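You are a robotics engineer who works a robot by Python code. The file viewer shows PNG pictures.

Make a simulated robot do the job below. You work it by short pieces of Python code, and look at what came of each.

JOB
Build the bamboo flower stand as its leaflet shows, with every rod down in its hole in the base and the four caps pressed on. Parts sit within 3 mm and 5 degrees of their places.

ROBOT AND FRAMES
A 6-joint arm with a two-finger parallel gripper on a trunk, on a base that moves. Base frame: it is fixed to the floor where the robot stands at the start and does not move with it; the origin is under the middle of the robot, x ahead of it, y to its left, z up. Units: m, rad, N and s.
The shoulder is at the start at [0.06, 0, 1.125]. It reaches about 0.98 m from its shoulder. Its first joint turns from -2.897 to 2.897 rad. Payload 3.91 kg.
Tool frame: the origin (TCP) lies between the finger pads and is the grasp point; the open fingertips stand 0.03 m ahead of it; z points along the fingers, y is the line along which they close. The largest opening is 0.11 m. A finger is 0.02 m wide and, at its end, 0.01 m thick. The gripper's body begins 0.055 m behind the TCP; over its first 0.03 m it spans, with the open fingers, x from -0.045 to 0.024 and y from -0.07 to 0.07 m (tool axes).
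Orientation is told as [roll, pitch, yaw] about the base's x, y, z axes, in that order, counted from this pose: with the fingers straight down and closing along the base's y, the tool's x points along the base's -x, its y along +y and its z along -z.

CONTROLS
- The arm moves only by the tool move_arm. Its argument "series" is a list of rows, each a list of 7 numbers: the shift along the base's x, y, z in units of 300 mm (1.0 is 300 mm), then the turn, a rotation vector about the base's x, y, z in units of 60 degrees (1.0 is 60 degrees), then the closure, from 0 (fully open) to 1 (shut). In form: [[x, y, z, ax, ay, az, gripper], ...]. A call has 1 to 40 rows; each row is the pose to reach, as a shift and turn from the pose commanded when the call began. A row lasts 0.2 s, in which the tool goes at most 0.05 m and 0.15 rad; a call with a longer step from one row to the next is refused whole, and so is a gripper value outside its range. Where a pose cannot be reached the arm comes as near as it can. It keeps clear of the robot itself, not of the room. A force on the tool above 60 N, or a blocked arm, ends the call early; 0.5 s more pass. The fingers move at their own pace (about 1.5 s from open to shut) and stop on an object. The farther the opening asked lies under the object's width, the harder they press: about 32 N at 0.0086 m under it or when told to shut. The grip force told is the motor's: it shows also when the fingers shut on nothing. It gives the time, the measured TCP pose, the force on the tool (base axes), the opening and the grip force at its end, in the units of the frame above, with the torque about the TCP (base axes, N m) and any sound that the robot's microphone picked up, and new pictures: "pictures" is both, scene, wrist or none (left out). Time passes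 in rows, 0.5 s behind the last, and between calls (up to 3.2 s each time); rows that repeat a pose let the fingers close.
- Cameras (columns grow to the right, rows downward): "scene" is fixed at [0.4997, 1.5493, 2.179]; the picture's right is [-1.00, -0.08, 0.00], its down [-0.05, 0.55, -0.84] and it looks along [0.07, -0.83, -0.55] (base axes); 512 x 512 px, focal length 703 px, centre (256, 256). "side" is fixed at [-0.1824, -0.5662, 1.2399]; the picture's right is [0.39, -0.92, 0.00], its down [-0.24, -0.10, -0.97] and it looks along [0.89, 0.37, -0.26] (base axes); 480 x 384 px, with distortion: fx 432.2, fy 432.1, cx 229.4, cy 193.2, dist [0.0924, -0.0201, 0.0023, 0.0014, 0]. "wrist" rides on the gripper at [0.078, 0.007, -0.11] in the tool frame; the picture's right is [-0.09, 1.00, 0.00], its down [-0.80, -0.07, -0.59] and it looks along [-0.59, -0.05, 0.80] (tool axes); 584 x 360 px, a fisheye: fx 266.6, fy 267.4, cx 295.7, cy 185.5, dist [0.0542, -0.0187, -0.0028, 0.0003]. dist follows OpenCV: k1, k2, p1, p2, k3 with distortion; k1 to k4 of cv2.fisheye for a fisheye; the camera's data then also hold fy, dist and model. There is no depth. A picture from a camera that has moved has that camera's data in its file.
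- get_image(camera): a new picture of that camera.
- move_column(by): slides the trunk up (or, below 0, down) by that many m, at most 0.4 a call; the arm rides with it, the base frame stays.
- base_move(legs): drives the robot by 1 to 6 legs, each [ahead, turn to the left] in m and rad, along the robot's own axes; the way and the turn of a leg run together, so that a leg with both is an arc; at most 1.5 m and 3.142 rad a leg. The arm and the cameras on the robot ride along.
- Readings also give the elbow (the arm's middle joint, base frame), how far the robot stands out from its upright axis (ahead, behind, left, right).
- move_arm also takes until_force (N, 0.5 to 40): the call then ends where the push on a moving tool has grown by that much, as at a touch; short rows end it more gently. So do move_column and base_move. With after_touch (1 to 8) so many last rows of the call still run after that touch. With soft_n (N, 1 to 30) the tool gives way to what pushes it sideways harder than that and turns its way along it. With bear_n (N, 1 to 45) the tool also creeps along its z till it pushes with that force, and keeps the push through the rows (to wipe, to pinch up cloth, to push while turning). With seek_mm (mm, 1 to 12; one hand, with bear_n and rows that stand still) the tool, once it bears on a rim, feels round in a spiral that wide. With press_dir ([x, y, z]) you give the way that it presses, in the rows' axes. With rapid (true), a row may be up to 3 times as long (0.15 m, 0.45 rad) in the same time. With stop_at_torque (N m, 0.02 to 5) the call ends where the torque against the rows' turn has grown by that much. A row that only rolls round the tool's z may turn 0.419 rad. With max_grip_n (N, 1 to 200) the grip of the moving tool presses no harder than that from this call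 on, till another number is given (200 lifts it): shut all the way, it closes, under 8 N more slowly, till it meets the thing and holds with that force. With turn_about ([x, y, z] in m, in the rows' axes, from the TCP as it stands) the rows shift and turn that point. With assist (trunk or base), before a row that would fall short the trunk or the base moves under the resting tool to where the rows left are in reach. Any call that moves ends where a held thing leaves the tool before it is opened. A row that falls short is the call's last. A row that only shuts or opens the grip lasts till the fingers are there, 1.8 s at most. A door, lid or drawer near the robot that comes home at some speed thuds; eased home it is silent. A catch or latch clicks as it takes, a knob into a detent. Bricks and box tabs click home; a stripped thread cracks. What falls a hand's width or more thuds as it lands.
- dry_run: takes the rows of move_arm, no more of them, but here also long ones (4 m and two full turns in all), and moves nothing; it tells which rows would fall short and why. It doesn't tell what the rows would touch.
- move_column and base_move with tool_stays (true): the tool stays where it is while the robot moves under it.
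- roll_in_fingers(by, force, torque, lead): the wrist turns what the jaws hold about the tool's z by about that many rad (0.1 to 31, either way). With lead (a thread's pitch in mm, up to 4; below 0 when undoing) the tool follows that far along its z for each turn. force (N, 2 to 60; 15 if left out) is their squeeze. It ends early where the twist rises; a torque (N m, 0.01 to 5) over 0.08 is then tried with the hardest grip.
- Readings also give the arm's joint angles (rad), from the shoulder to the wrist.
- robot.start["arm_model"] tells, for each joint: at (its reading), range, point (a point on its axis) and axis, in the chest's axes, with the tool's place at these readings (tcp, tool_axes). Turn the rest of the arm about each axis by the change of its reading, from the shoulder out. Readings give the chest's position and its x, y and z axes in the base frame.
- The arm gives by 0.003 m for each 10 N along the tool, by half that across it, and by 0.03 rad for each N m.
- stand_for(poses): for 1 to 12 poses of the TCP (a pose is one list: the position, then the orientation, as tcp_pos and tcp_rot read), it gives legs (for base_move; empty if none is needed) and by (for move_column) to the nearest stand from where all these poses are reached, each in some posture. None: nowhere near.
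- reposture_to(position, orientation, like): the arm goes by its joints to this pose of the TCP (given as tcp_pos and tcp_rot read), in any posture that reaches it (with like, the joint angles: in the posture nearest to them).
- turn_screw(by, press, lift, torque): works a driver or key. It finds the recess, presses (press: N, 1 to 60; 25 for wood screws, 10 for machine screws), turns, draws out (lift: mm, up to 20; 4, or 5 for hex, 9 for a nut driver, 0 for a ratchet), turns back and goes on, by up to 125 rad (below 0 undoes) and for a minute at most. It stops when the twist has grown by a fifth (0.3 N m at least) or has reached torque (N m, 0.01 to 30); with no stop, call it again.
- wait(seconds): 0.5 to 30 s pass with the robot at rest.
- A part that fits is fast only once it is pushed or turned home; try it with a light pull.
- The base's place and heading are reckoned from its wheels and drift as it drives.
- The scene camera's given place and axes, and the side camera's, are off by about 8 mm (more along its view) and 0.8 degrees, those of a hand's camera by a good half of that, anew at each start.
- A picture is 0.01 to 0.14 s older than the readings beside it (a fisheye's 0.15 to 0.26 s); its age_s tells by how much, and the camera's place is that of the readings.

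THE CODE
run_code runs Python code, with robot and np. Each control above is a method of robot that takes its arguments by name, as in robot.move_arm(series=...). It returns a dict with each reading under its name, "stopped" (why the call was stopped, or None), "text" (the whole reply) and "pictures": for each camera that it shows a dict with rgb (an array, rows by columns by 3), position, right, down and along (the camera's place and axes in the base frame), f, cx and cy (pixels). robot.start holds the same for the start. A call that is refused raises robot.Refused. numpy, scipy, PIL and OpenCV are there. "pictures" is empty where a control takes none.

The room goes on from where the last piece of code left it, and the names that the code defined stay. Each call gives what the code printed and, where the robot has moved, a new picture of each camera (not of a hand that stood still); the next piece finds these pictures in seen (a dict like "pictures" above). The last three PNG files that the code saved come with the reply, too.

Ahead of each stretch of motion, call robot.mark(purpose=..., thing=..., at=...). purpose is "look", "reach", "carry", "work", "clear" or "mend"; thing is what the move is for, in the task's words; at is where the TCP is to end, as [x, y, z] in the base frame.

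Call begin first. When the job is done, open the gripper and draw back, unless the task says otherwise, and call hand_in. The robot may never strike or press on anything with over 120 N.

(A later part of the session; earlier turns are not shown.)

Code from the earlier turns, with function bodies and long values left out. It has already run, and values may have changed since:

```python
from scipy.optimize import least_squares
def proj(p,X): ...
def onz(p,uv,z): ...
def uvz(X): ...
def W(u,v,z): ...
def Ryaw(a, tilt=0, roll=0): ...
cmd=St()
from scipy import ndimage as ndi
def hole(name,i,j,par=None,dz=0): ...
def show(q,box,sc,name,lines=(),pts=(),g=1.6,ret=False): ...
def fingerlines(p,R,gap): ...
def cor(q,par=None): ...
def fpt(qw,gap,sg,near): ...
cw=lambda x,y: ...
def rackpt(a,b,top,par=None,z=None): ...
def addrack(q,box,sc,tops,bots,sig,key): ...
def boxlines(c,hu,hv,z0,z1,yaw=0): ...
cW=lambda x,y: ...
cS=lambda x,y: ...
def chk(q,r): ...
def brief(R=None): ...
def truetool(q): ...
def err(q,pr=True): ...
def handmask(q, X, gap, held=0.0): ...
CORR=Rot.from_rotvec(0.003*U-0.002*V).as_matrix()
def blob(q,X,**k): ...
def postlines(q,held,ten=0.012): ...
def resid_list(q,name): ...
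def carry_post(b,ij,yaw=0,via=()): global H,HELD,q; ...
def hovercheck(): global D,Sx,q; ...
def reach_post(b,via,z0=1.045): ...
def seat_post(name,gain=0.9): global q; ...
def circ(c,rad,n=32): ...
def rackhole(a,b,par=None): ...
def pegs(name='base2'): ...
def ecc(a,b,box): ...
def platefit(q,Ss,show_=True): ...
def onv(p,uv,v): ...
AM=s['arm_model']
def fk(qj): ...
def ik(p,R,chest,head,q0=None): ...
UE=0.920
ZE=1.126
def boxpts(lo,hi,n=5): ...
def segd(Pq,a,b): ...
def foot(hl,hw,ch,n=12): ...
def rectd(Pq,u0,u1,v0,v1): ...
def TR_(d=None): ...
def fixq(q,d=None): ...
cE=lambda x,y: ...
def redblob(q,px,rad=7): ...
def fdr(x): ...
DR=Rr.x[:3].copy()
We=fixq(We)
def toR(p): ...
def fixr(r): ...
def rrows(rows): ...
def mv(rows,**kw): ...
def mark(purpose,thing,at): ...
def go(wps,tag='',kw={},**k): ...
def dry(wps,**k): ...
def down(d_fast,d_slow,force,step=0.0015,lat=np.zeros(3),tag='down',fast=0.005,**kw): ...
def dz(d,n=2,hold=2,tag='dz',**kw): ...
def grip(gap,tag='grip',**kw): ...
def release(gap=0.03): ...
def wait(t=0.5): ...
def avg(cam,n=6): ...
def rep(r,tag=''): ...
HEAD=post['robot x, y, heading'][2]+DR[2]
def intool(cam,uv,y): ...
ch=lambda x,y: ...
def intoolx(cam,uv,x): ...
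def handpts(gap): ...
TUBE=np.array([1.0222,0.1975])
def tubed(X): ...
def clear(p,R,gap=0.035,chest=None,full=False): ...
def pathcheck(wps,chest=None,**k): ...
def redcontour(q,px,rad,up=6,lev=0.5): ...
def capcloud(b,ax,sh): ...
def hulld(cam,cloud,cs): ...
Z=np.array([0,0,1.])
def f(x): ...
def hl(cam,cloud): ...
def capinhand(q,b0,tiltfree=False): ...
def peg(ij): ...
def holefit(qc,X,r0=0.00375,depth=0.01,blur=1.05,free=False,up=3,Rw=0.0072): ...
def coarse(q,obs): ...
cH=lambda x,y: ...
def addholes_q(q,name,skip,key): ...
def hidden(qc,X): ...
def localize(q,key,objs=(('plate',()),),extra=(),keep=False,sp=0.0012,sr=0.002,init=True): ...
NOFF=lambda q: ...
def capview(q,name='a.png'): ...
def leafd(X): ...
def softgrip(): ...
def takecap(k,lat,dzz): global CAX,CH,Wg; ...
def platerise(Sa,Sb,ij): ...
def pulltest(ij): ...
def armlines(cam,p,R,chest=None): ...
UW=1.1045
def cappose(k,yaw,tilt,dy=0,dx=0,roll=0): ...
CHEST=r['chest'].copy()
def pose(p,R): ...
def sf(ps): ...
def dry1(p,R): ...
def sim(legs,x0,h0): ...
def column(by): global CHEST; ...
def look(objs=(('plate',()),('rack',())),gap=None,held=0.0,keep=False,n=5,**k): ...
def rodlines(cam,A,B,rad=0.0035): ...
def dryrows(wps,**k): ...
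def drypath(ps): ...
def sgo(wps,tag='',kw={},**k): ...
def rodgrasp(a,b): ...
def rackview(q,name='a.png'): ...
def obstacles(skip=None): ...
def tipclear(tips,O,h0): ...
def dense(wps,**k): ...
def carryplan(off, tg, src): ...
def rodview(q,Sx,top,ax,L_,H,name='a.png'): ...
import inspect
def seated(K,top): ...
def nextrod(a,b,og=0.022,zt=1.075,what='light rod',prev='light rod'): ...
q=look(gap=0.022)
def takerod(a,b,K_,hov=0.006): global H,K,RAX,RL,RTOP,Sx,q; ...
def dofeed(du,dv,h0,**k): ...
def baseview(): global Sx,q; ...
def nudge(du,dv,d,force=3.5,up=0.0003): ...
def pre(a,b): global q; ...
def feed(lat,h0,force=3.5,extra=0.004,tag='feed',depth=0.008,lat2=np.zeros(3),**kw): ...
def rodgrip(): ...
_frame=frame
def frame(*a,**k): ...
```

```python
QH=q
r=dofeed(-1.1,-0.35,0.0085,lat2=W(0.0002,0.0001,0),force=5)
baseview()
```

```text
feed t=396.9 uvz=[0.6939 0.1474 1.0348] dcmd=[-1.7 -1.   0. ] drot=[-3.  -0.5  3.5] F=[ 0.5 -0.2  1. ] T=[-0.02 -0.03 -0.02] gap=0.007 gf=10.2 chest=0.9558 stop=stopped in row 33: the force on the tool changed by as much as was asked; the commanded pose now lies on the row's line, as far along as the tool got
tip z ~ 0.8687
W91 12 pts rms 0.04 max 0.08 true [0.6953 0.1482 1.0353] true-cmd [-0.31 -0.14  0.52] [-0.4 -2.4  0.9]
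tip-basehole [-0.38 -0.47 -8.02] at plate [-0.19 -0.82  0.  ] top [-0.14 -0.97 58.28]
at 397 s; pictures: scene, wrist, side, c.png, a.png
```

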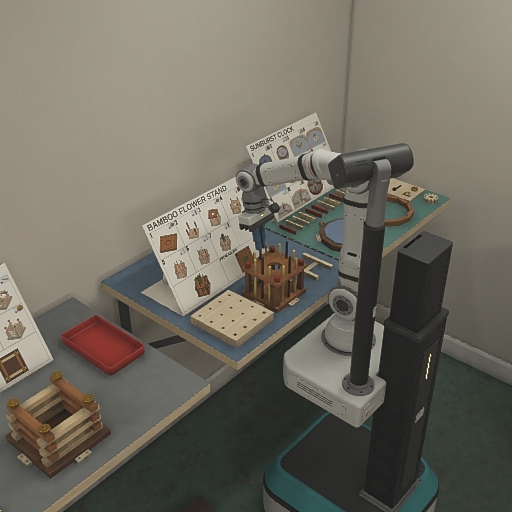

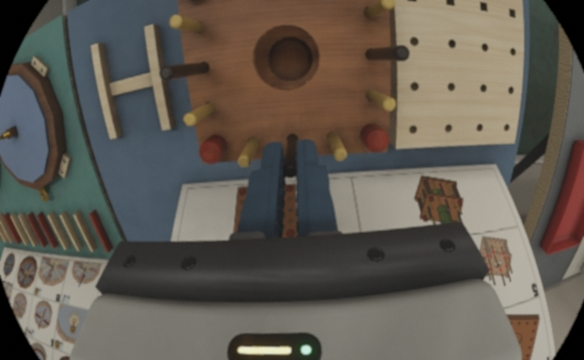

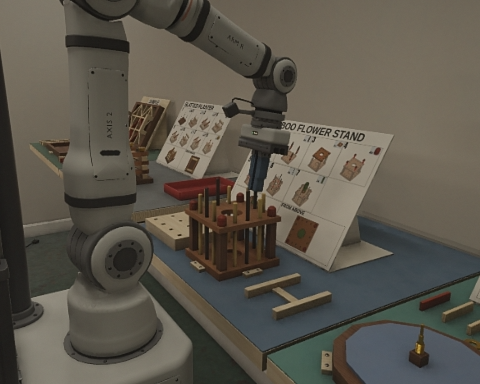

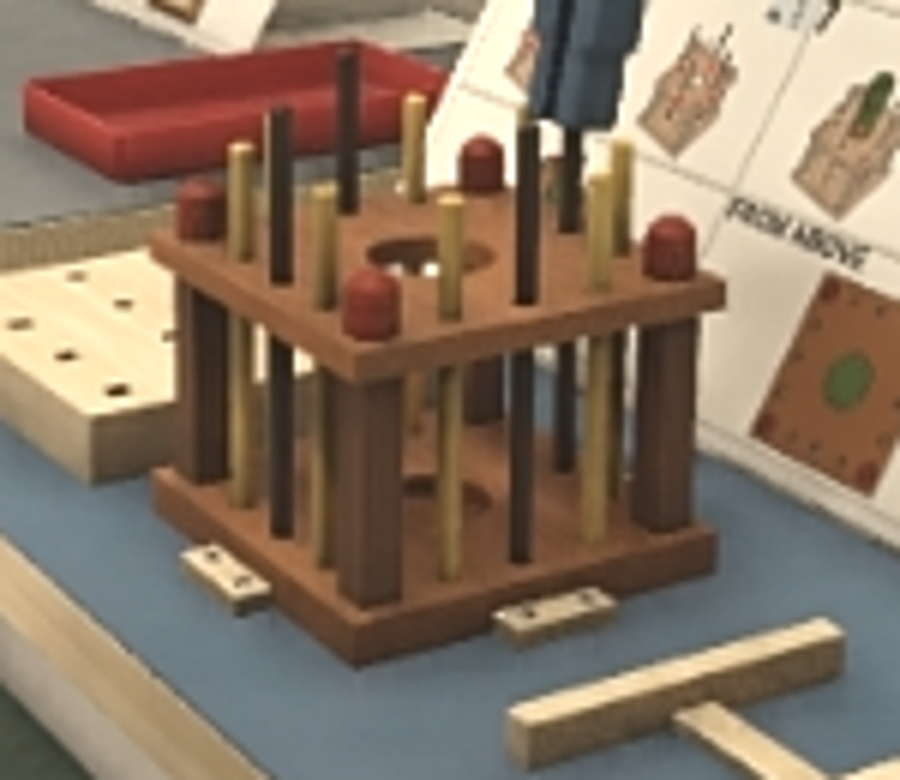

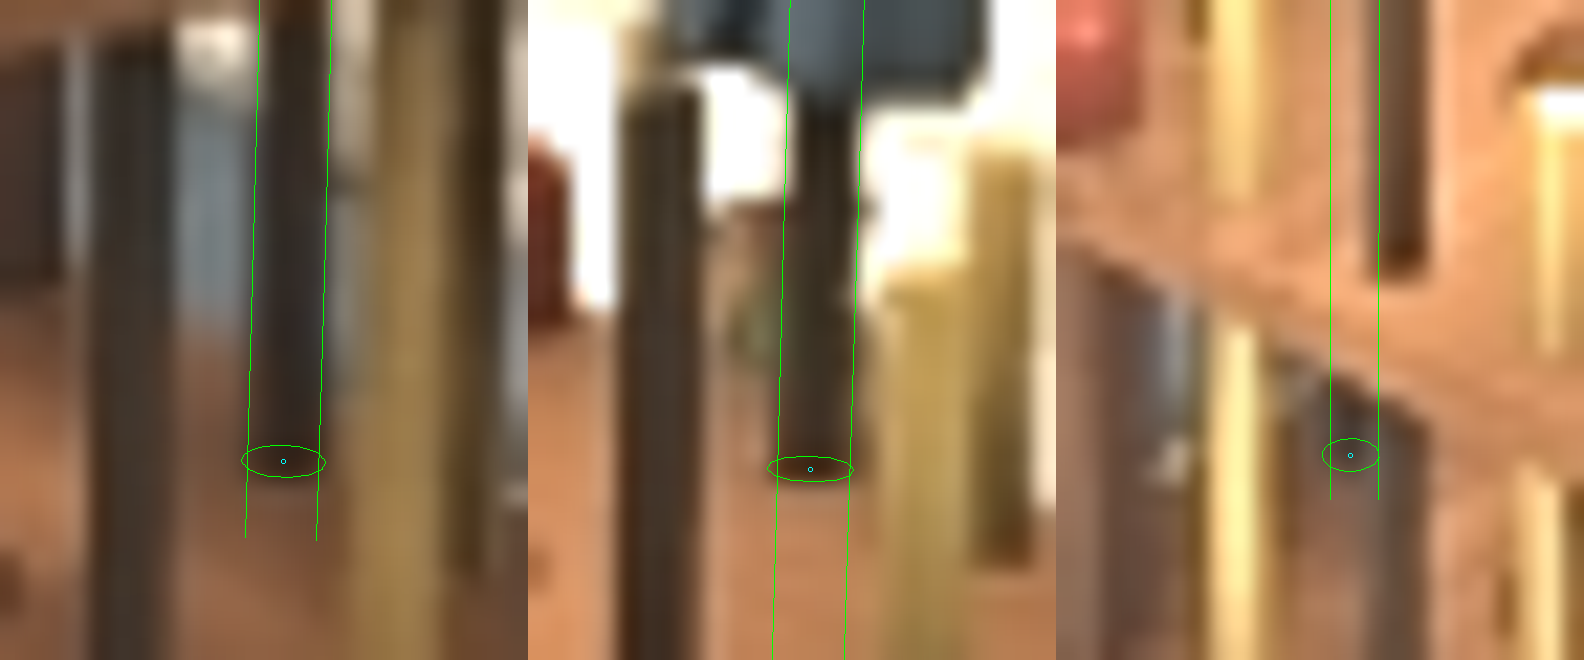

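```python
seated((2,0),1.0245)
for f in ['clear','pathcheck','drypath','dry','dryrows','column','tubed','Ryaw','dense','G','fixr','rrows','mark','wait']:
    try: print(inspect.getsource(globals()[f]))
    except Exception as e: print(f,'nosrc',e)
print(TUBE,CHEST,DR)
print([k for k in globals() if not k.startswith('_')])
```

```text
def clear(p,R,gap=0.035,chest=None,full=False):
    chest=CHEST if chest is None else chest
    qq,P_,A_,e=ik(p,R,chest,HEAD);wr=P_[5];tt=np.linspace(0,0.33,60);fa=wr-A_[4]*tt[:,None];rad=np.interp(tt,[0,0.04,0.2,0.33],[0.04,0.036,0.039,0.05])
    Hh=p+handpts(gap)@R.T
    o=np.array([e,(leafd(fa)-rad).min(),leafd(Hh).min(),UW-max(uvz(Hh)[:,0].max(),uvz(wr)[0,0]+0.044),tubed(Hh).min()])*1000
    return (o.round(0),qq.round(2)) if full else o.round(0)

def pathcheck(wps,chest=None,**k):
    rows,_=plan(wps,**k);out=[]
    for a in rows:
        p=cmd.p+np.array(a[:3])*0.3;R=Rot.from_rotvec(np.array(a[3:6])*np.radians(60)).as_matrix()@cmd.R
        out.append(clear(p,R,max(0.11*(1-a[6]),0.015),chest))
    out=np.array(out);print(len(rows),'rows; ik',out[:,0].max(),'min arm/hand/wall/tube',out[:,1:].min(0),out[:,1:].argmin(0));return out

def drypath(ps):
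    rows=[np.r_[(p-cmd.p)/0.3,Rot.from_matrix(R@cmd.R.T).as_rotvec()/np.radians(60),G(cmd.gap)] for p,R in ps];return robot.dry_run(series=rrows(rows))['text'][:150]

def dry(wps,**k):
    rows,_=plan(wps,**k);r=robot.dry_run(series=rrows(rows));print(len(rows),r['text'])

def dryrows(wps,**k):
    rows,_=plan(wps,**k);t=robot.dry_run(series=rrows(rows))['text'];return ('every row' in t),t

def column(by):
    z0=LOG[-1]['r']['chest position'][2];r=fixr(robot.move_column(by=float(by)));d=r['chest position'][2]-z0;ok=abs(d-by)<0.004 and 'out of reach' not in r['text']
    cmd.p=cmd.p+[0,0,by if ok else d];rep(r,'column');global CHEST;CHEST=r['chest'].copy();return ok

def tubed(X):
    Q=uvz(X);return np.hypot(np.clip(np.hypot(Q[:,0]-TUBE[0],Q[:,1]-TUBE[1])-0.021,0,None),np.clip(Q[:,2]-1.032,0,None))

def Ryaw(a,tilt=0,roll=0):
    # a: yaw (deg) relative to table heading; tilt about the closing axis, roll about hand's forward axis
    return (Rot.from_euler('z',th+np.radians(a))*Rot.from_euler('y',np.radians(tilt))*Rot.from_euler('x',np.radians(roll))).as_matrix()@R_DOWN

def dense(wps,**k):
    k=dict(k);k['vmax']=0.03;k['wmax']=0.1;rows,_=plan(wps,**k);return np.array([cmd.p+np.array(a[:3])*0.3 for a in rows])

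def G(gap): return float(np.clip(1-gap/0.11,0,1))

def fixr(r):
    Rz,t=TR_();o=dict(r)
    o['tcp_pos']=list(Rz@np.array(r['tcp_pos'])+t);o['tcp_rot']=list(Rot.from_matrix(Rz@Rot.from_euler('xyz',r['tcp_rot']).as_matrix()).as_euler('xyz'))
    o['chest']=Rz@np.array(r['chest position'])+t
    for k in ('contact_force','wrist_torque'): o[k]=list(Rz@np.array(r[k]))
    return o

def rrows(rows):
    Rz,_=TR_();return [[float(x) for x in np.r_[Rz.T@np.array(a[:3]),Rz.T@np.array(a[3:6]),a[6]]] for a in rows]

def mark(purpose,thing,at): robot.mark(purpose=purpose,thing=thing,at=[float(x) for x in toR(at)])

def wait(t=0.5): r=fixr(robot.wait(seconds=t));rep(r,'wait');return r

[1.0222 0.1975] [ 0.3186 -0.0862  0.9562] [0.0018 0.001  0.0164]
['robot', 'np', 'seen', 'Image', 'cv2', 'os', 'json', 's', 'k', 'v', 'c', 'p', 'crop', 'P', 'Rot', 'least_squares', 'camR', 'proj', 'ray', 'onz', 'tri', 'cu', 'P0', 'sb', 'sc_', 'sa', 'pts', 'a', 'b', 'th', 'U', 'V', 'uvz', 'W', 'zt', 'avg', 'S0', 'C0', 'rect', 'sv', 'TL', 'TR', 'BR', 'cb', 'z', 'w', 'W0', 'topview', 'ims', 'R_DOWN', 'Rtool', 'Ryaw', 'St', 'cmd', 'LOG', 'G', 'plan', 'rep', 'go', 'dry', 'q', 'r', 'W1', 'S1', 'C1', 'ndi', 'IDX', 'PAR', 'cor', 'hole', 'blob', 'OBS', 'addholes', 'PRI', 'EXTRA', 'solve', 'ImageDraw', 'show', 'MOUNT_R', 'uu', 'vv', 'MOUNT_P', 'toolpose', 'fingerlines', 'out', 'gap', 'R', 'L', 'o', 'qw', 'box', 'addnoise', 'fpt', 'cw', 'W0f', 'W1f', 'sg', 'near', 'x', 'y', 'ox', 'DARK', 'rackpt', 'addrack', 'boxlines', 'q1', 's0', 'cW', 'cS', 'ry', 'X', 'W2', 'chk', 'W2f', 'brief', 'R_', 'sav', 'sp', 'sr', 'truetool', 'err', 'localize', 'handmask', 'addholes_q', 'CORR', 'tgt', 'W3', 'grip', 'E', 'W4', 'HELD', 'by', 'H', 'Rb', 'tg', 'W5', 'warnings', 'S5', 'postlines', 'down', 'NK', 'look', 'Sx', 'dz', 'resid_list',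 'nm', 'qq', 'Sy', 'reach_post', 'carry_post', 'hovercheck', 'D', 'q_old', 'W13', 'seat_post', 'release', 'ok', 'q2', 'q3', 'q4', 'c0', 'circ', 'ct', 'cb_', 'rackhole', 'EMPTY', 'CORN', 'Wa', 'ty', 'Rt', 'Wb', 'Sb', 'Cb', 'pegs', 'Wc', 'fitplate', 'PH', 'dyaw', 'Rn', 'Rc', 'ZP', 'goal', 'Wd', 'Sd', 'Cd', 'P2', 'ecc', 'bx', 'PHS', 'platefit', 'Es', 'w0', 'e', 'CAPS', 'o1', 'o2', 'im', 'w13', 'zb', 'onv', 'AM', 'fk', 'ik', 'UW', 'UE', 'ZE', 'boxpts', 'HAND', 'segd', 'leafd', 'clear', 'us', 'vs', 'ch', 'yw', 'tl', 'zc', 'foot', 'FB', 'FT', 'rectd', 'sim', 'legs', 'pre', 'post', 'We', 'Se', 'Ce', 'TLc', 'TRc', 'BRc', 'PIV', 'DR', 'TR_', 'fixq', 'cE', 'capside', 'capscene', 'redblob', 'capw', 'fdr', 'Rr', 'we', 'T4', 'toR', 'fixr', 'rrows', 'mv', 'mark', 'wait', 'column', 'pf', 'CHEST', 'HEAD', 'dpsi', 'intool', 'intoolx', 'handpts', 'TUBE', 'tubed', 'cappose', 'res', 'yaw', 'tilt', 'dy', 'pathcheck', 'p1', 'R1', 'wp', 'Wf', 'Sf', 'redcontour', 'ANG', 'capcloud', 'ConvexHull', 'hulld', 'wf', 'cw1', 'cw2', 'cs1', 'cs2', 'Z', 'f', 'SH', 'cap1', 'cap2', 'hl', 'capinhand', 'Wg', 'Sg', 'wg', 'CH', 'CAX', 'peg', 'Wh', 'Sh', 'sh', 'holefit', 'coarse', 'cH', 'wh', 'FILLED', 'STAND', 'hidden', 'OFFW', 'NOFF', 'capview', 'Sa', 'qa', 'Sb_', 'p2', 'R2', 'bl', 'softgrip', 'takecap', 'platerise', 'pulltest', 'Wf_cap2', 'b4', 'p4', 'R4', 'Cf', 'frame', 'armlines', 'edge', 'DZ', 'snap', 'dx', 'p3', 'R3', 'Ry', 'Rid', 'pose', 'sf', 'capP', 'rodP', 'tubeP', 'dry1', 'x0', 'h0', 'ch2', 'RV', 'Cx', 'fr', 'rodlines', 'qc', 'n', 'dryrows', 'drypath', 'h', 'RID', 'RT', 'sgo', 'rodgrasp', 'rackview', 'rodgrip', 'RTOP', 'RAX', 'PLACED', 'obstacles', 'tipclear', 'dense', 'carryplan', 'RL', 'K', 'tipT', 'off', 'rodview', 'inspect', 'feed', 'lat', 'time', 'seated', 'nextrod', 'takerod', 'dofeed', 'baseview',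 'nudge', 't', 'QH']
at 397 s; pictures: none, as the robot has not moved
```

```python
print(UW,UE,ZE,HEAD)
for nm_ in ['W0','W1','W2','We','Wa','Wb']:
    o=globals()[nm_]
    try: print(nm_,uvz(o['position']),o['cam'])
    except Exception as e: print(nm_,e)
```

```text
1.1045 0.92 1.126 -0.6266202396810634
W0 [[ 0.3613 -0.0075  1.285 ]] wrist
W1 [[0.4963 0.1777 1.2008]] wrist
W2 [[0.4959 0.283  1.1308]] wrist
We [[ 0.856  -0.084   1.3589]] wrist
Wa [[0.4987 0.215  1.0701]] wrist
Wb [[0.5547 0.0149 1.0512]] wrist
at 397 s; pictures: none, as the robot has not moved
```

```python
we_=cor(We)
Tt=W(TUBE[0],TUBE[1],1.031);Tb=W(TUBE[0],TUBE[1],0.861)
c=proj(we_,Tt)[0].astype(int);print(c)
show(we_,(c[0]-110,max(0,c[1]-110),c[0]+90,c[1]+50),6,'a.png',lines=[circ(Tt,0.021,24),circ(Tb,0.021,24),[W(UE,0,ZE),W(UE,0.419,ZE)],[W(UW,0,0.861),W(UW,0.419,0.861)]],g=2.0)
chH=CHEST.copy();chH[2]=1.182
for yaw in (-90,-60,-45,-30,0,30,45,60,90):
    for tilt in (-5,0,5):
        R=Ryaw(yaw,tilt);p=W(TUBE[0],TUBE[1],1.029)
        o,qq=clear(p,R,0.062,chH,True);print(yaw,tilt,o,qq)
```

```text
[450 170]
-90 -5 [  0. 108.  41.  21.   0.] [-0.17  0.88  0.    1.28 -0.1   1.    1.78]
-90 0 [  0. 109.  41.  21.   0.] [-0.14  0.87  0.    1.3   0.    0.97  1.7 ]
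-90 5 [  0. 108.  41.  21.   0.] [-0.11  0.87  0.    1.31  0.11  0.96  1.61]
-60 -5 [  0. 102.  34.  20.   0.] [-0.16  0.86  0.    1.33 -0.1   0.93  1.26]
-60 0 [  0. 108.  38.  18.   0.] [-0.14  0.87  0.    1.3   0.    0.97  1.18]
-60 5 [  0. 113.  42.  14.   0.] [-0.11  0.89  0.    1.26  0.09  1.03  1.1 ]
-45 -5 [  0. 100.  19.  26.   0.] [-0.16  0.85  0.    1.35 -0.09  0.9   0.99]
-45 0 [  0. 108.  27.  23.   0.] [-0.14  0.87  0.    1.3   0.    0.97  0.91]
-45 5 [  0. 115.  36.  17.   0.] [-0.12  0.9   0.    1.24  0.08  1.06  0.85]
-30 -5 [ 0. 98.  3. 34.  0.] [-0.16  0.84  0.    1.36 -0.07  0.87  0.71]
-30 0 [  0. 108.  14.  29.   0.] [-0.14  0.87  0.    1.3   0.    0.97  0.65]
-30 5 [  0. 117.  26.  21.   0.] [-0.12  0.91  0.    1.22  0.06  1.08  0.61]
0 -5 [ 0. 96.  1. 43.  0.] [-0.14  0.83  0.    1.38 -0.02  0.84  0.14]
0 0 [  0. 108.   9.  37.   0.] [-0.14  0.87  0.    1.3   0.    0.97  0.13]
0 5 [  0. 118.  20.  20.   0.] [-0.14  0.92  0.    1.2   0.01  1.11  0.12]
30 -5 [ 0. 98.  1. 34.  0.] [-0.13  0.83  0.    1.37  0.05  0.85 -0.43]
30 0 [  0. 108.  10.  29.   0.] [-0.14  0.87  0.    1.3   0.    0.97 -0.39]
30 5 [  0. 117.  21.  21.   0.] [-0.15  0.91  0.    1.21 -0.04  1.1  -0.37]
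45 -5 [  0. 100.   9.  26.   0.] [-0.12  0.84  0.    1.36  0.07  0.87 -0.72]
45 0 [  0. 108.  18.  23.   0.] [-0.14  0.87  0.    1.3   0.    0.97 -0.66]
45 5 [  0. 115.  28.  17.   0.] [-0.16  0.91  0.    1.22 -0.06  1.08 -0.61]
60 -5 [  0. 102.  29.  20.   0.] [-0.12  0.85  0.    1.35  0.09  0.9  -0.99]
60 0 [  0. 108.  34.  18.   0.] [-0.14  0.87  0.    1.3   0.    0.97 -0.92]
60 5 [  0. 113.  42.  14.   0.] [-0.16  0.9   0.    1.24 -0.08  1.06 -0.86]
90 -5 [  0. 108.  41.  21.   0.] [-0.11  0.87  0.    1.31  0.11  0.96 -1.53]
90 0 [  0. 108.  41.  21.   0.] [-0.14  0.87  0.    1.3   0.    0.97 -1.44]
90 5 [  0. 108.  41.  21.   0.] [-0.17  0.88  0.    1.28 -0.1   0.99 -1.36]
at 397 s; pictures: a.png
```

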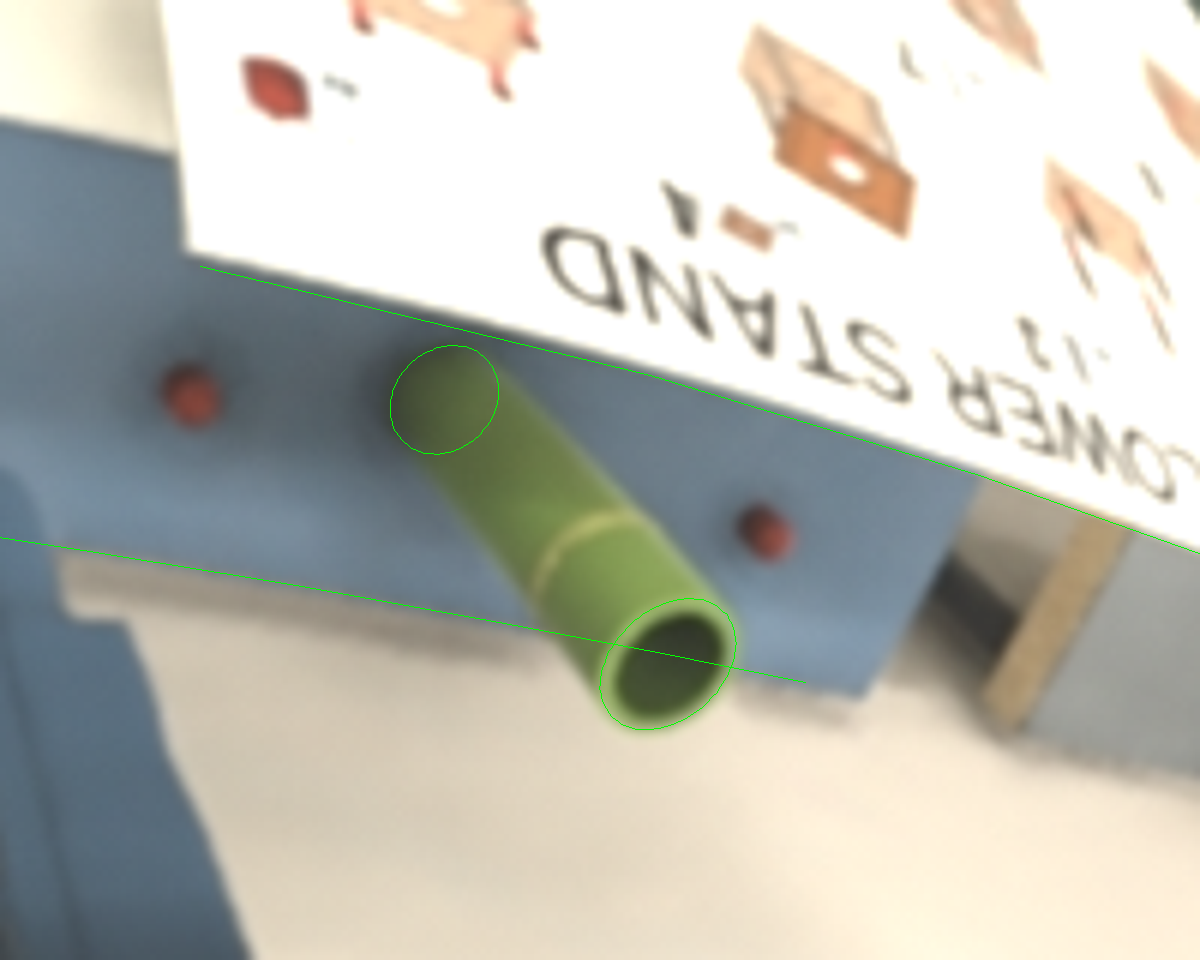

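```python
RTB=Ryaw(-42,0)
Hc=hole('plate',0,0)
for cz in (1.04,1.06,1.08,1.10,1.13,1.18):
    chH=CHEST.copy();chH[2]=cz
    print(cz,clear(W(TUBE[0],TUBE[1],1.027),RTB,0.062,chH,True),'| place',clear(np.r_[Hc[:2],1.03],RTB,0.05,chH,True), '| high',clear(W(TUBE[0],TUBE[1],1.32),RTB,0.05,chH,True)[1])
print(AM['range'])
for cz in (1.06,1.08,1.10):
    d=cz-CHEST[2]
    print(cz,drypath([(np.r_[Hc[:2],z-d],CORR@RTB) for z in (1.2,1.15,1.1,1.06,1.028)]))
```

```text
1.04 (array([ 0., 97., 23., 24.,  0.]), array([-0.14,  0.73,  0.  ,  1.16,  0.  ,  1.25,  0.86])) | place (array([  0., 262., 156., 413., 314.]), array([-0.15, -0.2 ,  0.  ,  2.46,  0.  ,  0.89,  0.87])) | high [-0.14  0.82  0.    0.2   0.    2.01  0.86]
1.06 (array([ 0., 99., 23., 24.,  0.]), array([-0.14,  0.74,  0.  ,  1.19,  0.  ,  1.21,  0.86])) | place (array([  0., 262., 156., 413., 314.]), array([-0.15, -0.17,  0.  ,  2.49,  0.  ,  0.82,  0.87])) | high [-0.14  0.84  0.    0.21  0.    2.01  0.86]
1.08 (array([  0., 102.,  23.,  24.,   0.]), array([-0.14,  0.76,  0.  ,  1.22,  0.  ,  1.16,  0.86])) | place (array([  0., 262., 156., 413., 314.]), array([-0.15, -0.12,  0.  ,  2.52,  0.  ,  0.74,  0.87])) | high [-0.14  0.86  0.    0.22  0.    2.01  0.86]
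1.1 (array([  0., 104.,  23.,  24.,   0.]), array([-0.14,  0.78,  0.  ,  1.24,  0.  ,  1.12,  0.86])) | place (array([  0., 262., 156., 413., 314.]), array([-0.15, -0.08,  0.  ,  2.55,  0.  ,  0.67,  0.87])) | high [-0.14  0.89  0.    0.22  0.    2.01  0.86]
1.13 (array([  0., 105.,  23.,  24.,   0.]), array([-0.14,  0.81,  0.  ,  1.27,  0.  ,  1.06,  0.86])) | place (array([  4., 257., 156., 413., 314.]), array([-0.15,  0.02,  0.  ,  2.57, -0.  ,  0.58,  0.87])) | high [-0.14  0.81  0.    0.45  0.    1.88  0.86]
1.18 (array([  0., 107.,  23.,  24.,   0.]), array([-0.14,  0.87,  0.  ,  1.3 ,  0.  ,  0.97,  0.86])) | place (array([ 14., 245., 156., 406., 314.]), array([-0.15,  0.19,  0.  ,  2.57, -0.  ,  0.43,  0.87])) | high [-0.14  0.72  0.    0.76  0.    1.66  0.86]
[[-2.86234, 2.86234], [-1.46608, 2.05949], [0.0, 0.0], [0.03491, 2.56563], [-2.86234, 2.86234], [-2.00713, 2.00713], [-3.00197, 3.00197]]
1.06 every row is in reach
1.08 every row is in reach
1.1 every row is in reach
at 397 s; pictures: scene, wrist, side
```

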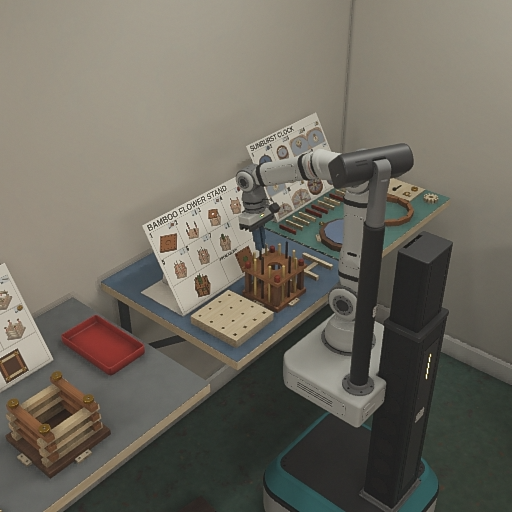

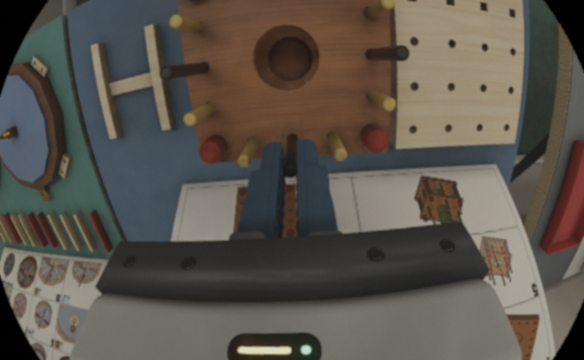

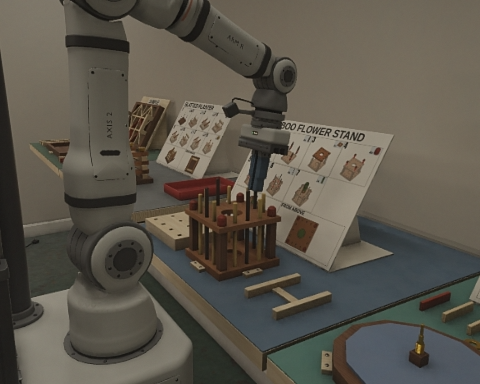

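```python
chH=CHEST.copy();chH[2]=1.08
for u,z in ((1.022,1.2),(1.01,1.25),(0.99,1.29),(0.975,1.31),(0.96,1.32),(0.94,1.325),(0.9,1.325),(0.85,1.31),(0.75,1.26),(0.634,1.22),(0.634,1.15)):
    v=np.interp(u,[0.634,1.022],[0.15,0.1975]);o,qq=clear(W(u,v,z),RTB,0.05,chH,True);print(u,z,o,qq)
sav_=(cmd.p.copy(),cmd.R.copy(),cmd.gap)
cmd.p=cmd.p+[0,0,0.124];cmd.gap=0.014
wpT=[(W(0.84,0.172,1.2),CORR@Ryaw(-15,5),0.03),(W(TUBE[0],TUBE[1],1.2),CORR@RTB,0.07),(W(TUBE[0],TUBE[1],1.10),None,None)]
o=pathcheck(wpT,chest=chH,blend=[0.06,0.06]);print(o)
cmd.p,cmd.R,cmd.gap=sav_
```

```text
1.022 1.2 [  0. 240.  83.  25. 138.] [-0.14  0.71  0.    0.84  0.    1.59  0.86]
1.01 1.25 [  0. 274. 110.  37. 188.] [-0.14  0.69  0.    0.73  0.    1.72  0.86]
0.99 1.29 [  0. 305. 139.  57. 228.] [-0.14  0.65  0.    0.69  0.    1.8   0.86]
0.975 1.31 [  0. 324. 156.  72. 248.] [-0.14  0.62  0.    0.7   0.    1.83  0.86]
0.96 1.32 [  0. 339. 164.  87. 258.] [-0.14  0.56  0.    0.76  0.    1.82  0.86]
0.94 1.325 [  0. 353. 169. 107. 265.] [-0.14  0.49  0.    0.87  0.    1.78  0.86]
0.9 1.325 [  0. 364. 169. 147. 272.] [-0.14  0.35  0.    1.08  0.    1.71  0.86]
0.85 1.31 [  0. 355. 159. 197. 275.] [-0.14  0.2   0.    1.34  0.    1.6   0.86]
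0.75 1.26 [  0. 339. 173. 297. 295.] [-0.14 -0.06  0.    1.78  0.    1.42  0.87]
0.634 1.22 [  0. 374. 252. 413. 371.] [-0.15 -0.35  0.    2.14  0.    1.35  0.87]
0.634 1.15 [  0. 326. 217. 413. 347.] [-0.15 -0.31  0.    2.3   0.    1.15  0.87]
18 rows; ik 0.0 min arm/hand/wall/tube [162.  43.  24.  38.] [17  7 14 17]
[[  0. 260. 184. 325. 304.]
 [  0. 255. 172. 310. 294.]
 [  0. 249. 153. 287. 273.]
 [  0. 245. 129. 259. 246.]
 [  0. 243. 104. 232. 222.]
 [  0. 242.  78. 205. 200.]
 [  0. 240.  55. 177. 179.]
 [  0. 239.  43. 149. 161.]
 [  0. 239.  44. 121. 147.]
 [  0. 242.  45.  94. 139.]
 [  0. 246.  52.  68. 138.]
 [  0. 243.  61.  47. 135.]
 [  0. 232.  64.  33. 124.]
 [  0. 215.  63.  26. 103.]
 [  0. 193.  60.  24.  75.]
 [  0. 177.  59.  24.  55.]
 [  0. 166.  54.  24.  43.]
 [  0. 162.  52.  24.  38.]]
at 397 s; pictures: none, as the robot has not moved
```

```python
mark('clear','dark rod',cmd.p+[0,0,0.124]);release(0.014)
ok=column(0.124);assert ok
print(CHEST)
wpT=[(W(0.84,0.172,1.2),CORR@Ryaw(-15,5),0.03),(W(TUBE[0]-0.002,TUBE[1],1.2),CORR@RTB,0.07),(W(TUBE[0]-0.002,TUBE[1],1.115),None,None)]
o=pathcheck(wpT,blend=[0.06,0.06]);assert o[:,1:4].min()>20
mark('reach','green tube',W(TUBE[0],TUBE[1],1.027))
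sgo(wpT,'reach',blend=[0.06,0.06],hold=3)
q=avg('wrist',6);QT1=q
qc=cor(q)
show(qc,(140,0,440,260),4,'a.png',lines=[circ(Tt,0.021,24),circ(Tb,0.021,24),[W(UE,0,ZE),W(UE,0.419,ZE)],[W(UW,0,0.861),W(UW,0.419,0.861)]],g=2.0)
```

```text
release t=397.7 uvz=[0.6939 0.1474 1.0346] dcmd=[-1.7 -1.  -0.2] drot=[-3.  -0.5  3.5] F=[-0.4  1.1  0.4] T=[ 0.03 -0.03 -0.01] gap=0.0138 gf=0.0 chest=0.9559 stop=None
    ['mean force: [0.28, -0.04, 0.31]']
column t=399.8 uvz=[0.6938 0.1476 1.1592] dcmd=[-1.7 -0.8  0.4] drot=[-3.  -0.5  3.5] F=[-0.4 -0.4 -0.8] T=[-0.02 -0.02 -0.02] gap=0.0138 gf=0.0 chest=1.0802 stop=None
[ 0.3188 -0.087   1.0802]
18 rows; ik 0.0 min arm/hand/wall/tube [175.  44.  26.  53.] [17  7 14 17]
reach t=404.0 uvz=[1.0202 0.1983 1.1135] dcmd=[ 0.   0.8 -1.5] drot=[ 4.   3.8 -3.5] F=[0.  0.5 0.6] T=[-0.02  0.01  0.  ] gap=0.0691 gf=0.0 chest=1.0802 stop=None
    ['mean force: [0.03, 0.11, 0.0]']
at 404 s; pictures: scene, wrist, side, a.png
```

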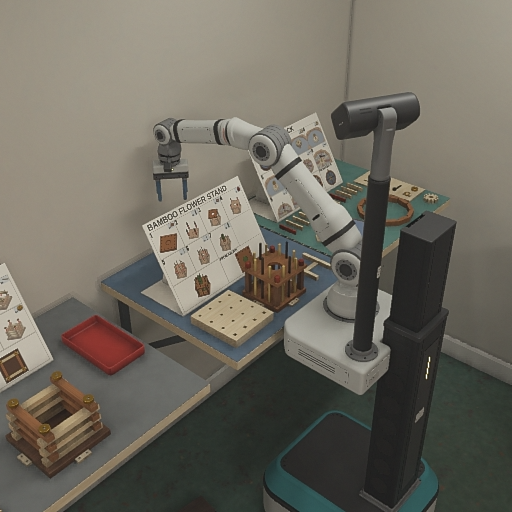

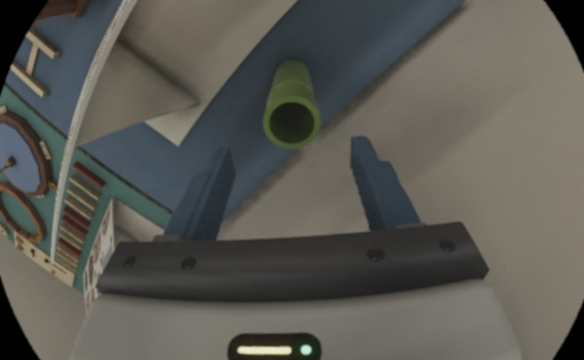

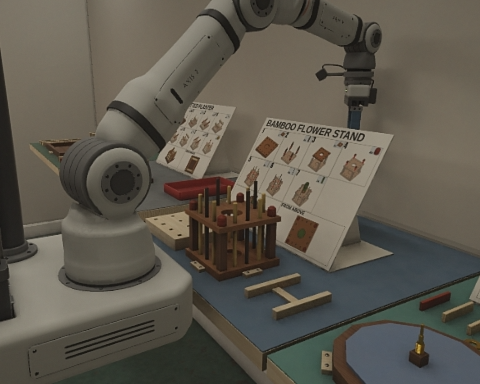

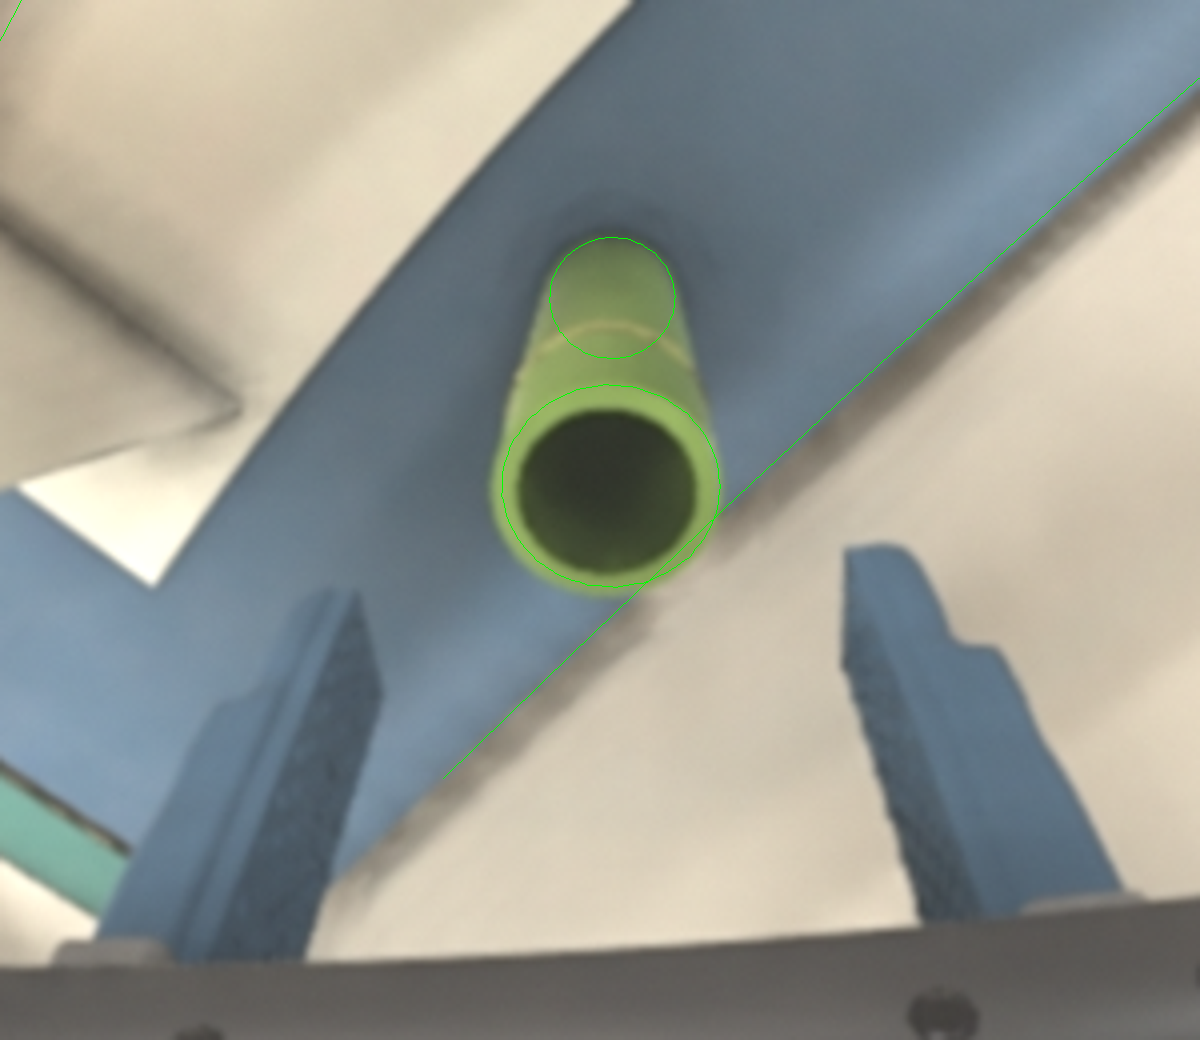

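```python
def radial(cam,C,r0,r1,sign,chan=lambda im:im[...,1]-0.5*im[...,2],angs=np.linspace(0,2*np.pi,48,endpoint=False)):
    im=chan(cam['rgb'].astype(float));out=[]
    rs=np.linspace(r0,r1,60)
    for a in angs:
        X=C+np.outer(rs,[np.cos(a),np.sin(a),0]);uv=proj(cam,X)
        f=ndi.map_coordinates(im,[uv[:,1],uv[:,0]],order=3);g=np.gradient(f)*sign;k=np.argmax(g[2:-2])+2
        w=np.clip(g-0.5*g[k],0,None)*(np.abs(np.arange(60)-k)<12)
        if w.sum()>0: out.append(np.r_[(uv*w[:,None]).sum(0)/w.sum(),g[k],a])
    return np.array(out)
green=lambda im:im[...,1]-im[...,2]
obs=[]
for cam in (qc,we_):
    ei=radial(cam,Tt,0.011,0.0205,+1,lambda im:im[...,1]);eo=radial(cam,Tt,0.0185,0.027,-1,green)
    obs.append((cam,ei,eo))
def ringres(cam,e,C,r):
    X=np.array([onz(cam,p_[:2],C[2]) for p_ in e]).reshape(-1,3);return (np.linalg.norm((X-C)[:,:2],axis=1)-r)*1000
def far(cam,e):
    d=(Tt-cam['position'])[:2];d/=np.linalg.norm(d);return e[(np.cos(e[:,3])*d[0]+np.sin(e[:,3])*d[1])>-0.05]
for zt_ in (1.027,1.031,1.035,1.039):
    for cam,ei,eo in obs:
        f=lambda x:np.r_[ringres(cam,ei,W(x[0],x[1],zt_),x[2]),ringres(cam,far(cam,eo),W(x[0],x[1],zt_),x[3])]
        R_=least_squares(f,[TUBE[0],TUBE[1],0.017,0.021],loss='soft_l1',f_scale=0.3,x_scale=0.001);print(zt_,(R_.x*1000).round(1),np.sqrt((R_.fun**2).mean()).round(2))
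eb=radial(qc,Tb,0.015,0.028,-1,green);d=(Tb-qc['position'])[:2];d/=np.linalg.norm(d);eb=eb[(np.cos(eb[:,3])*d[0]+np.sin(eb[:,3])*d[1])<-0.1]
f=lambda x:ringres(qc,eb,W(x[0],x[1],0.861),x[2]);R_=least_squares(f,[TUBE[0],TUBE[1],0.021],x_scale=0.001);print('foot',(R_.x*1000).round(1),np.sqrt((R_.fun**2).mean()).round(2))
print(uvz(truetool(q)[0]))
# plate hole and recess from the last hover picture
qh=cor(QH);e1=radial(qh,Hc,0.018,0.028,+1,lambda im:im[...,0])
f=lambda x:ringres(qh,e1,W(x[0],x[1],Hc[2]),x[2]);R_=least_squares(f,[0.634,0.15,0.022],loss='soft_l1',f_scale=0.3,x_scale=0.001);print('plate hole',(R_.x*1000).round(1),np.sqrt((R_.fun**2).mean()).round(2))
Hb=hole('base2',0,0);e2=radial(qh,Hb,0.017,0.027,+1,lambda im:im[...,0])
f=lambda x:ringres(qh,e2,W(x[0],x[1],Hb[2]),x[2]);R_=least_squares(f,[0.634,0.15,0.022],loss='soft_l1',f_scale=0.3,x_scale=0.001);print('recess',(R_.x*1000).round(1),np.sqrt((R_.fun**2).mean()).round(2))
show(qh,(250,20,330,100),10,'b.png',lines=[circ(Hc,0.022,36),circ(Hb,0.022,36)],g=2.2)
```

```text
1.027 [1023.3  195.1   17.6   22.4] 0.1
1.027 [1024.6  201.7   17.1   22.2] 0.29
1.031 [1022.2  196.3   17.2   22. ] 0.1
1.031 [1022.5  198.3   16.8   22. ] 0.29
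1.035 [1021.1  197.6   16.9   21.5] 0.09
1.035 [1020.5  194.8   16.6   21.7] 0.29
1.039 [1020.   198.8   16.5   21.1] 0.09
1.039 [1018.4  191.3   16.4   21.4] 0.28
foot [1022.3  196.4   22. ] 0.2
[[1.0207 0.1973 1.1147]]
plate hole [633.6 149.3  22.1] 0.57
recess [634.6 151.1  23.7] 1.41
at 404 s; pictures: b.png
```

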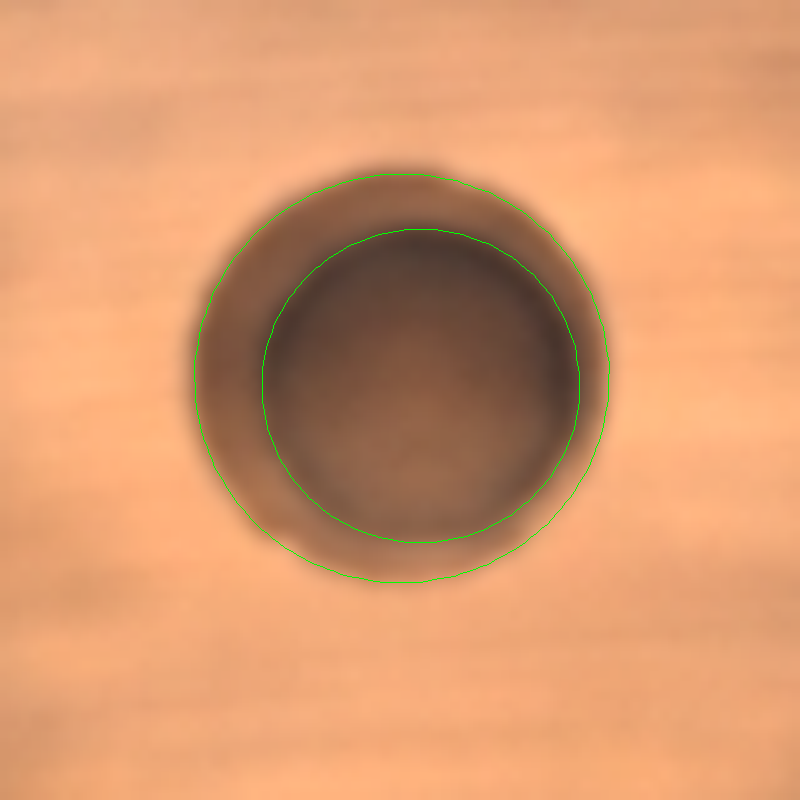

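```python
TUBE=np.array([1.0222,0.1964])
p,R=truetool(q);tgT=cmd.p+(W(TUBE[0],TUBE[1],1.0265)-p)
wp=[(np.r_[tgT[:2],1.085],None,0.062),(tgT,None,None)]
o=pathcheck(wp);assert o[:,1:4].min()>18
mark('reach','green tube',tgT)
sgo(wp,'reach',vmax=0.12,hold=3)
def tubefit(q,C0,zt_=None,r_in=0.0171):
    qc=cor(q);ei=radial(qc,C0,0.011,0.0205,+1,lambda im:im[...,1]);ei=ei[ei[:,2]>0.4*np.median(ei[:,2])]
    def f(x):
        return ringres(qc,ei,x,r_in)
    R_=least_squares(f,C0,loss='soft_l1',f_scale=0.2,x_scale=0.001);print('rim',uvz(R_.x).round(4),'rms',np.sqrt((R_.fun**2).mean()).round(2),len(ei));return R_.x
q=avg('wrist',6);QT2=q;qc=cor(q)
Tt=W(TUBE[0],TUBE[1],1.031);Tb=W(TUBE[0],TUBE[1],0.861)
Cr=tubefit(q,Tt);p,R=truetool(q);print('rim in tool',((Cr-p)@R*1000).round(2),'axis',(-Z@R).round(4))
show(qc,(160,40,420,260),4.5,'a.png',lines=[circ(Cr,0.0215,24),circ(Cr,0.0171,24),circ(np.r_[Cr[:2],0.861],0.0215,24)],g=2.0)
```

```text
6 rows; ik 0.0 min arm/hand/wall/tube [101.  22.  25.   0.] [5 5 1 3]
reach t=405.9 uvz=[1.0203 0.1965 1.027 ] dcmd=[-1.4 -0.   0.2] drot=[ 0.4  4.3 -4.5] F=[-0.4  0.4  0.1] T=[0. 0. 0.] gap=0.0625 gf=0.1 chest=1.0802 stop=None
    ['mean force: [0.11, -0.16, -0.12]']
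rim [[1.0171 0.2027 1.0422]] rms 1.16 46
rim in tool [  6.44   1.04 -15.66] axis [-0.0053 -0.0025  1.    ]
at 406 s; pictures: scene, wrist, side, a.png
```

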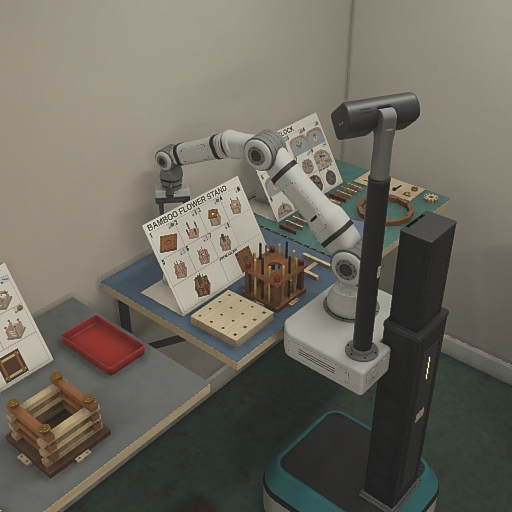

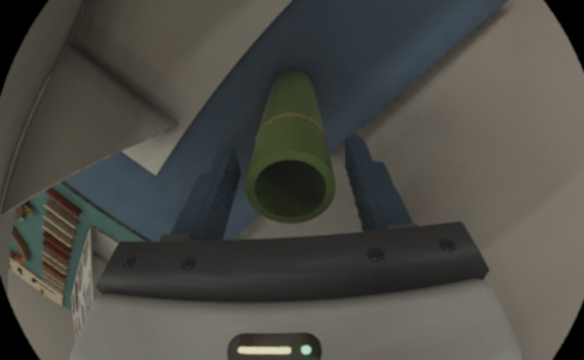

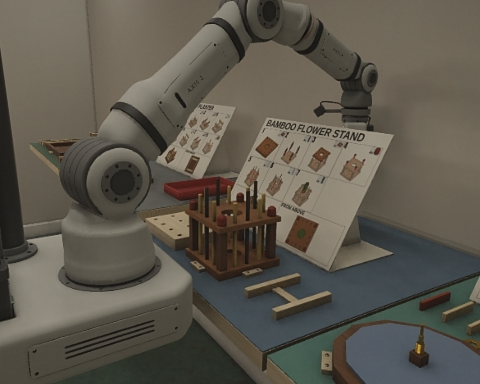

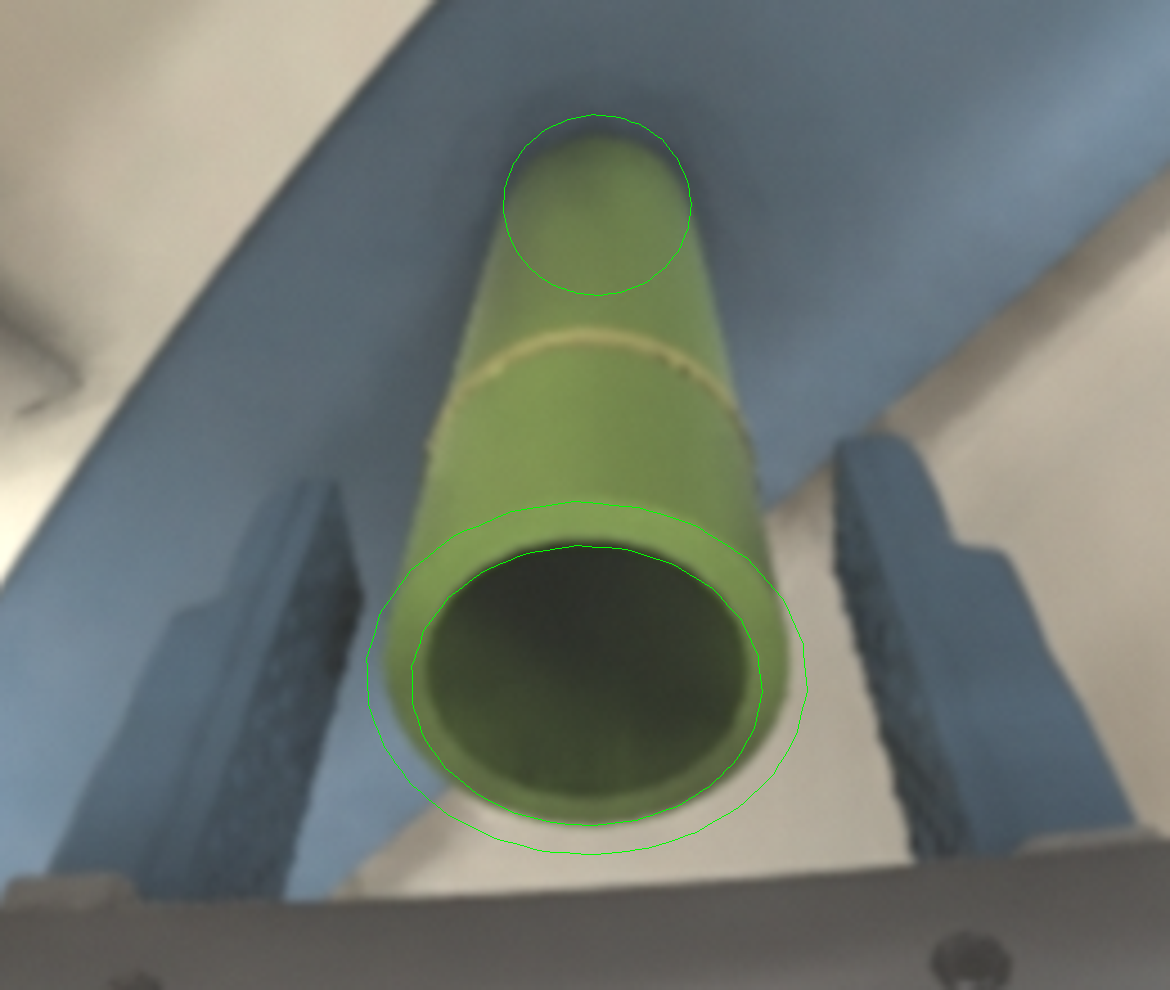

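```python
def tubefit(q,C0,r_in=0.0171,R0=None):
    qc=cor(q);C=C0.copy()
    for it in range(3):
        ei=radial(qc,C,0.0135,0.0192,+1,lambda im:im[...,1]);ei=ei[ei[:,2]>0.3*np.median(ei[:,2])]
        R_=least_squares(lambda x:ringres(qc,ei,x,r_in),C,loss='soft_l1',f_scale=0.2,x_scale=0.001);C=R_.x
    print('rim',uvz(C).round(4),'rms',np.sqrt((R_.fun**2).mean()).round(2),len(ei));return C
def footfit(q,C0,r=0.0218):
    qc=cor(q);eb=radial(qc,C0,0.016,0.027,-1,green);d=(C0-qc['position'])[:2];d/=np.linalg.norm(d);eb=eb[(np.cos(eb[:,3])*d[0]+np.sin(eb[:,3])*d[1])<-0.1]
    R_=least_squares(lambda x:ringres(qc,eb,np.r_[x,C0[2]],r),C0[:2],loss='soft_l1',f_scale=0.3,x_scale=0.001);C=np.r_[R_.x,C0[2]];print('foot',uvz(C).round(4),np.sqrt((R_.fun**2).mean()).round(2));return C
Cr=tubefit(q,Tt);Cf_=footfit(q,Tb);p,R=truetool(q);print('rim in tool',((Cr-p)@R*1000).round(2),'foot in tool',((Cf_-p)@R*1000).round(2),'axis',(-Z@R).round(4))
show(qc,(160,40,420,260),4.5,'a.png',lines=[circ(Cr,0.0215,24),circ(Cr,0.0171,24),circ(Cf_,0.0215,24)],g=2.0)
```

```text
rim [[1.0206 0.1988 1.0321]] rms 0.08 48
foot [[1.0208 0.1987 0.861 ]] 0.23
rim in tool [ 1.14  0.43 -5.61] foot in tool [  0.03   0.05 165.47] axis [-0.0053 -0.0025  1.    ]
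at 406 s; pictures: a.png
```

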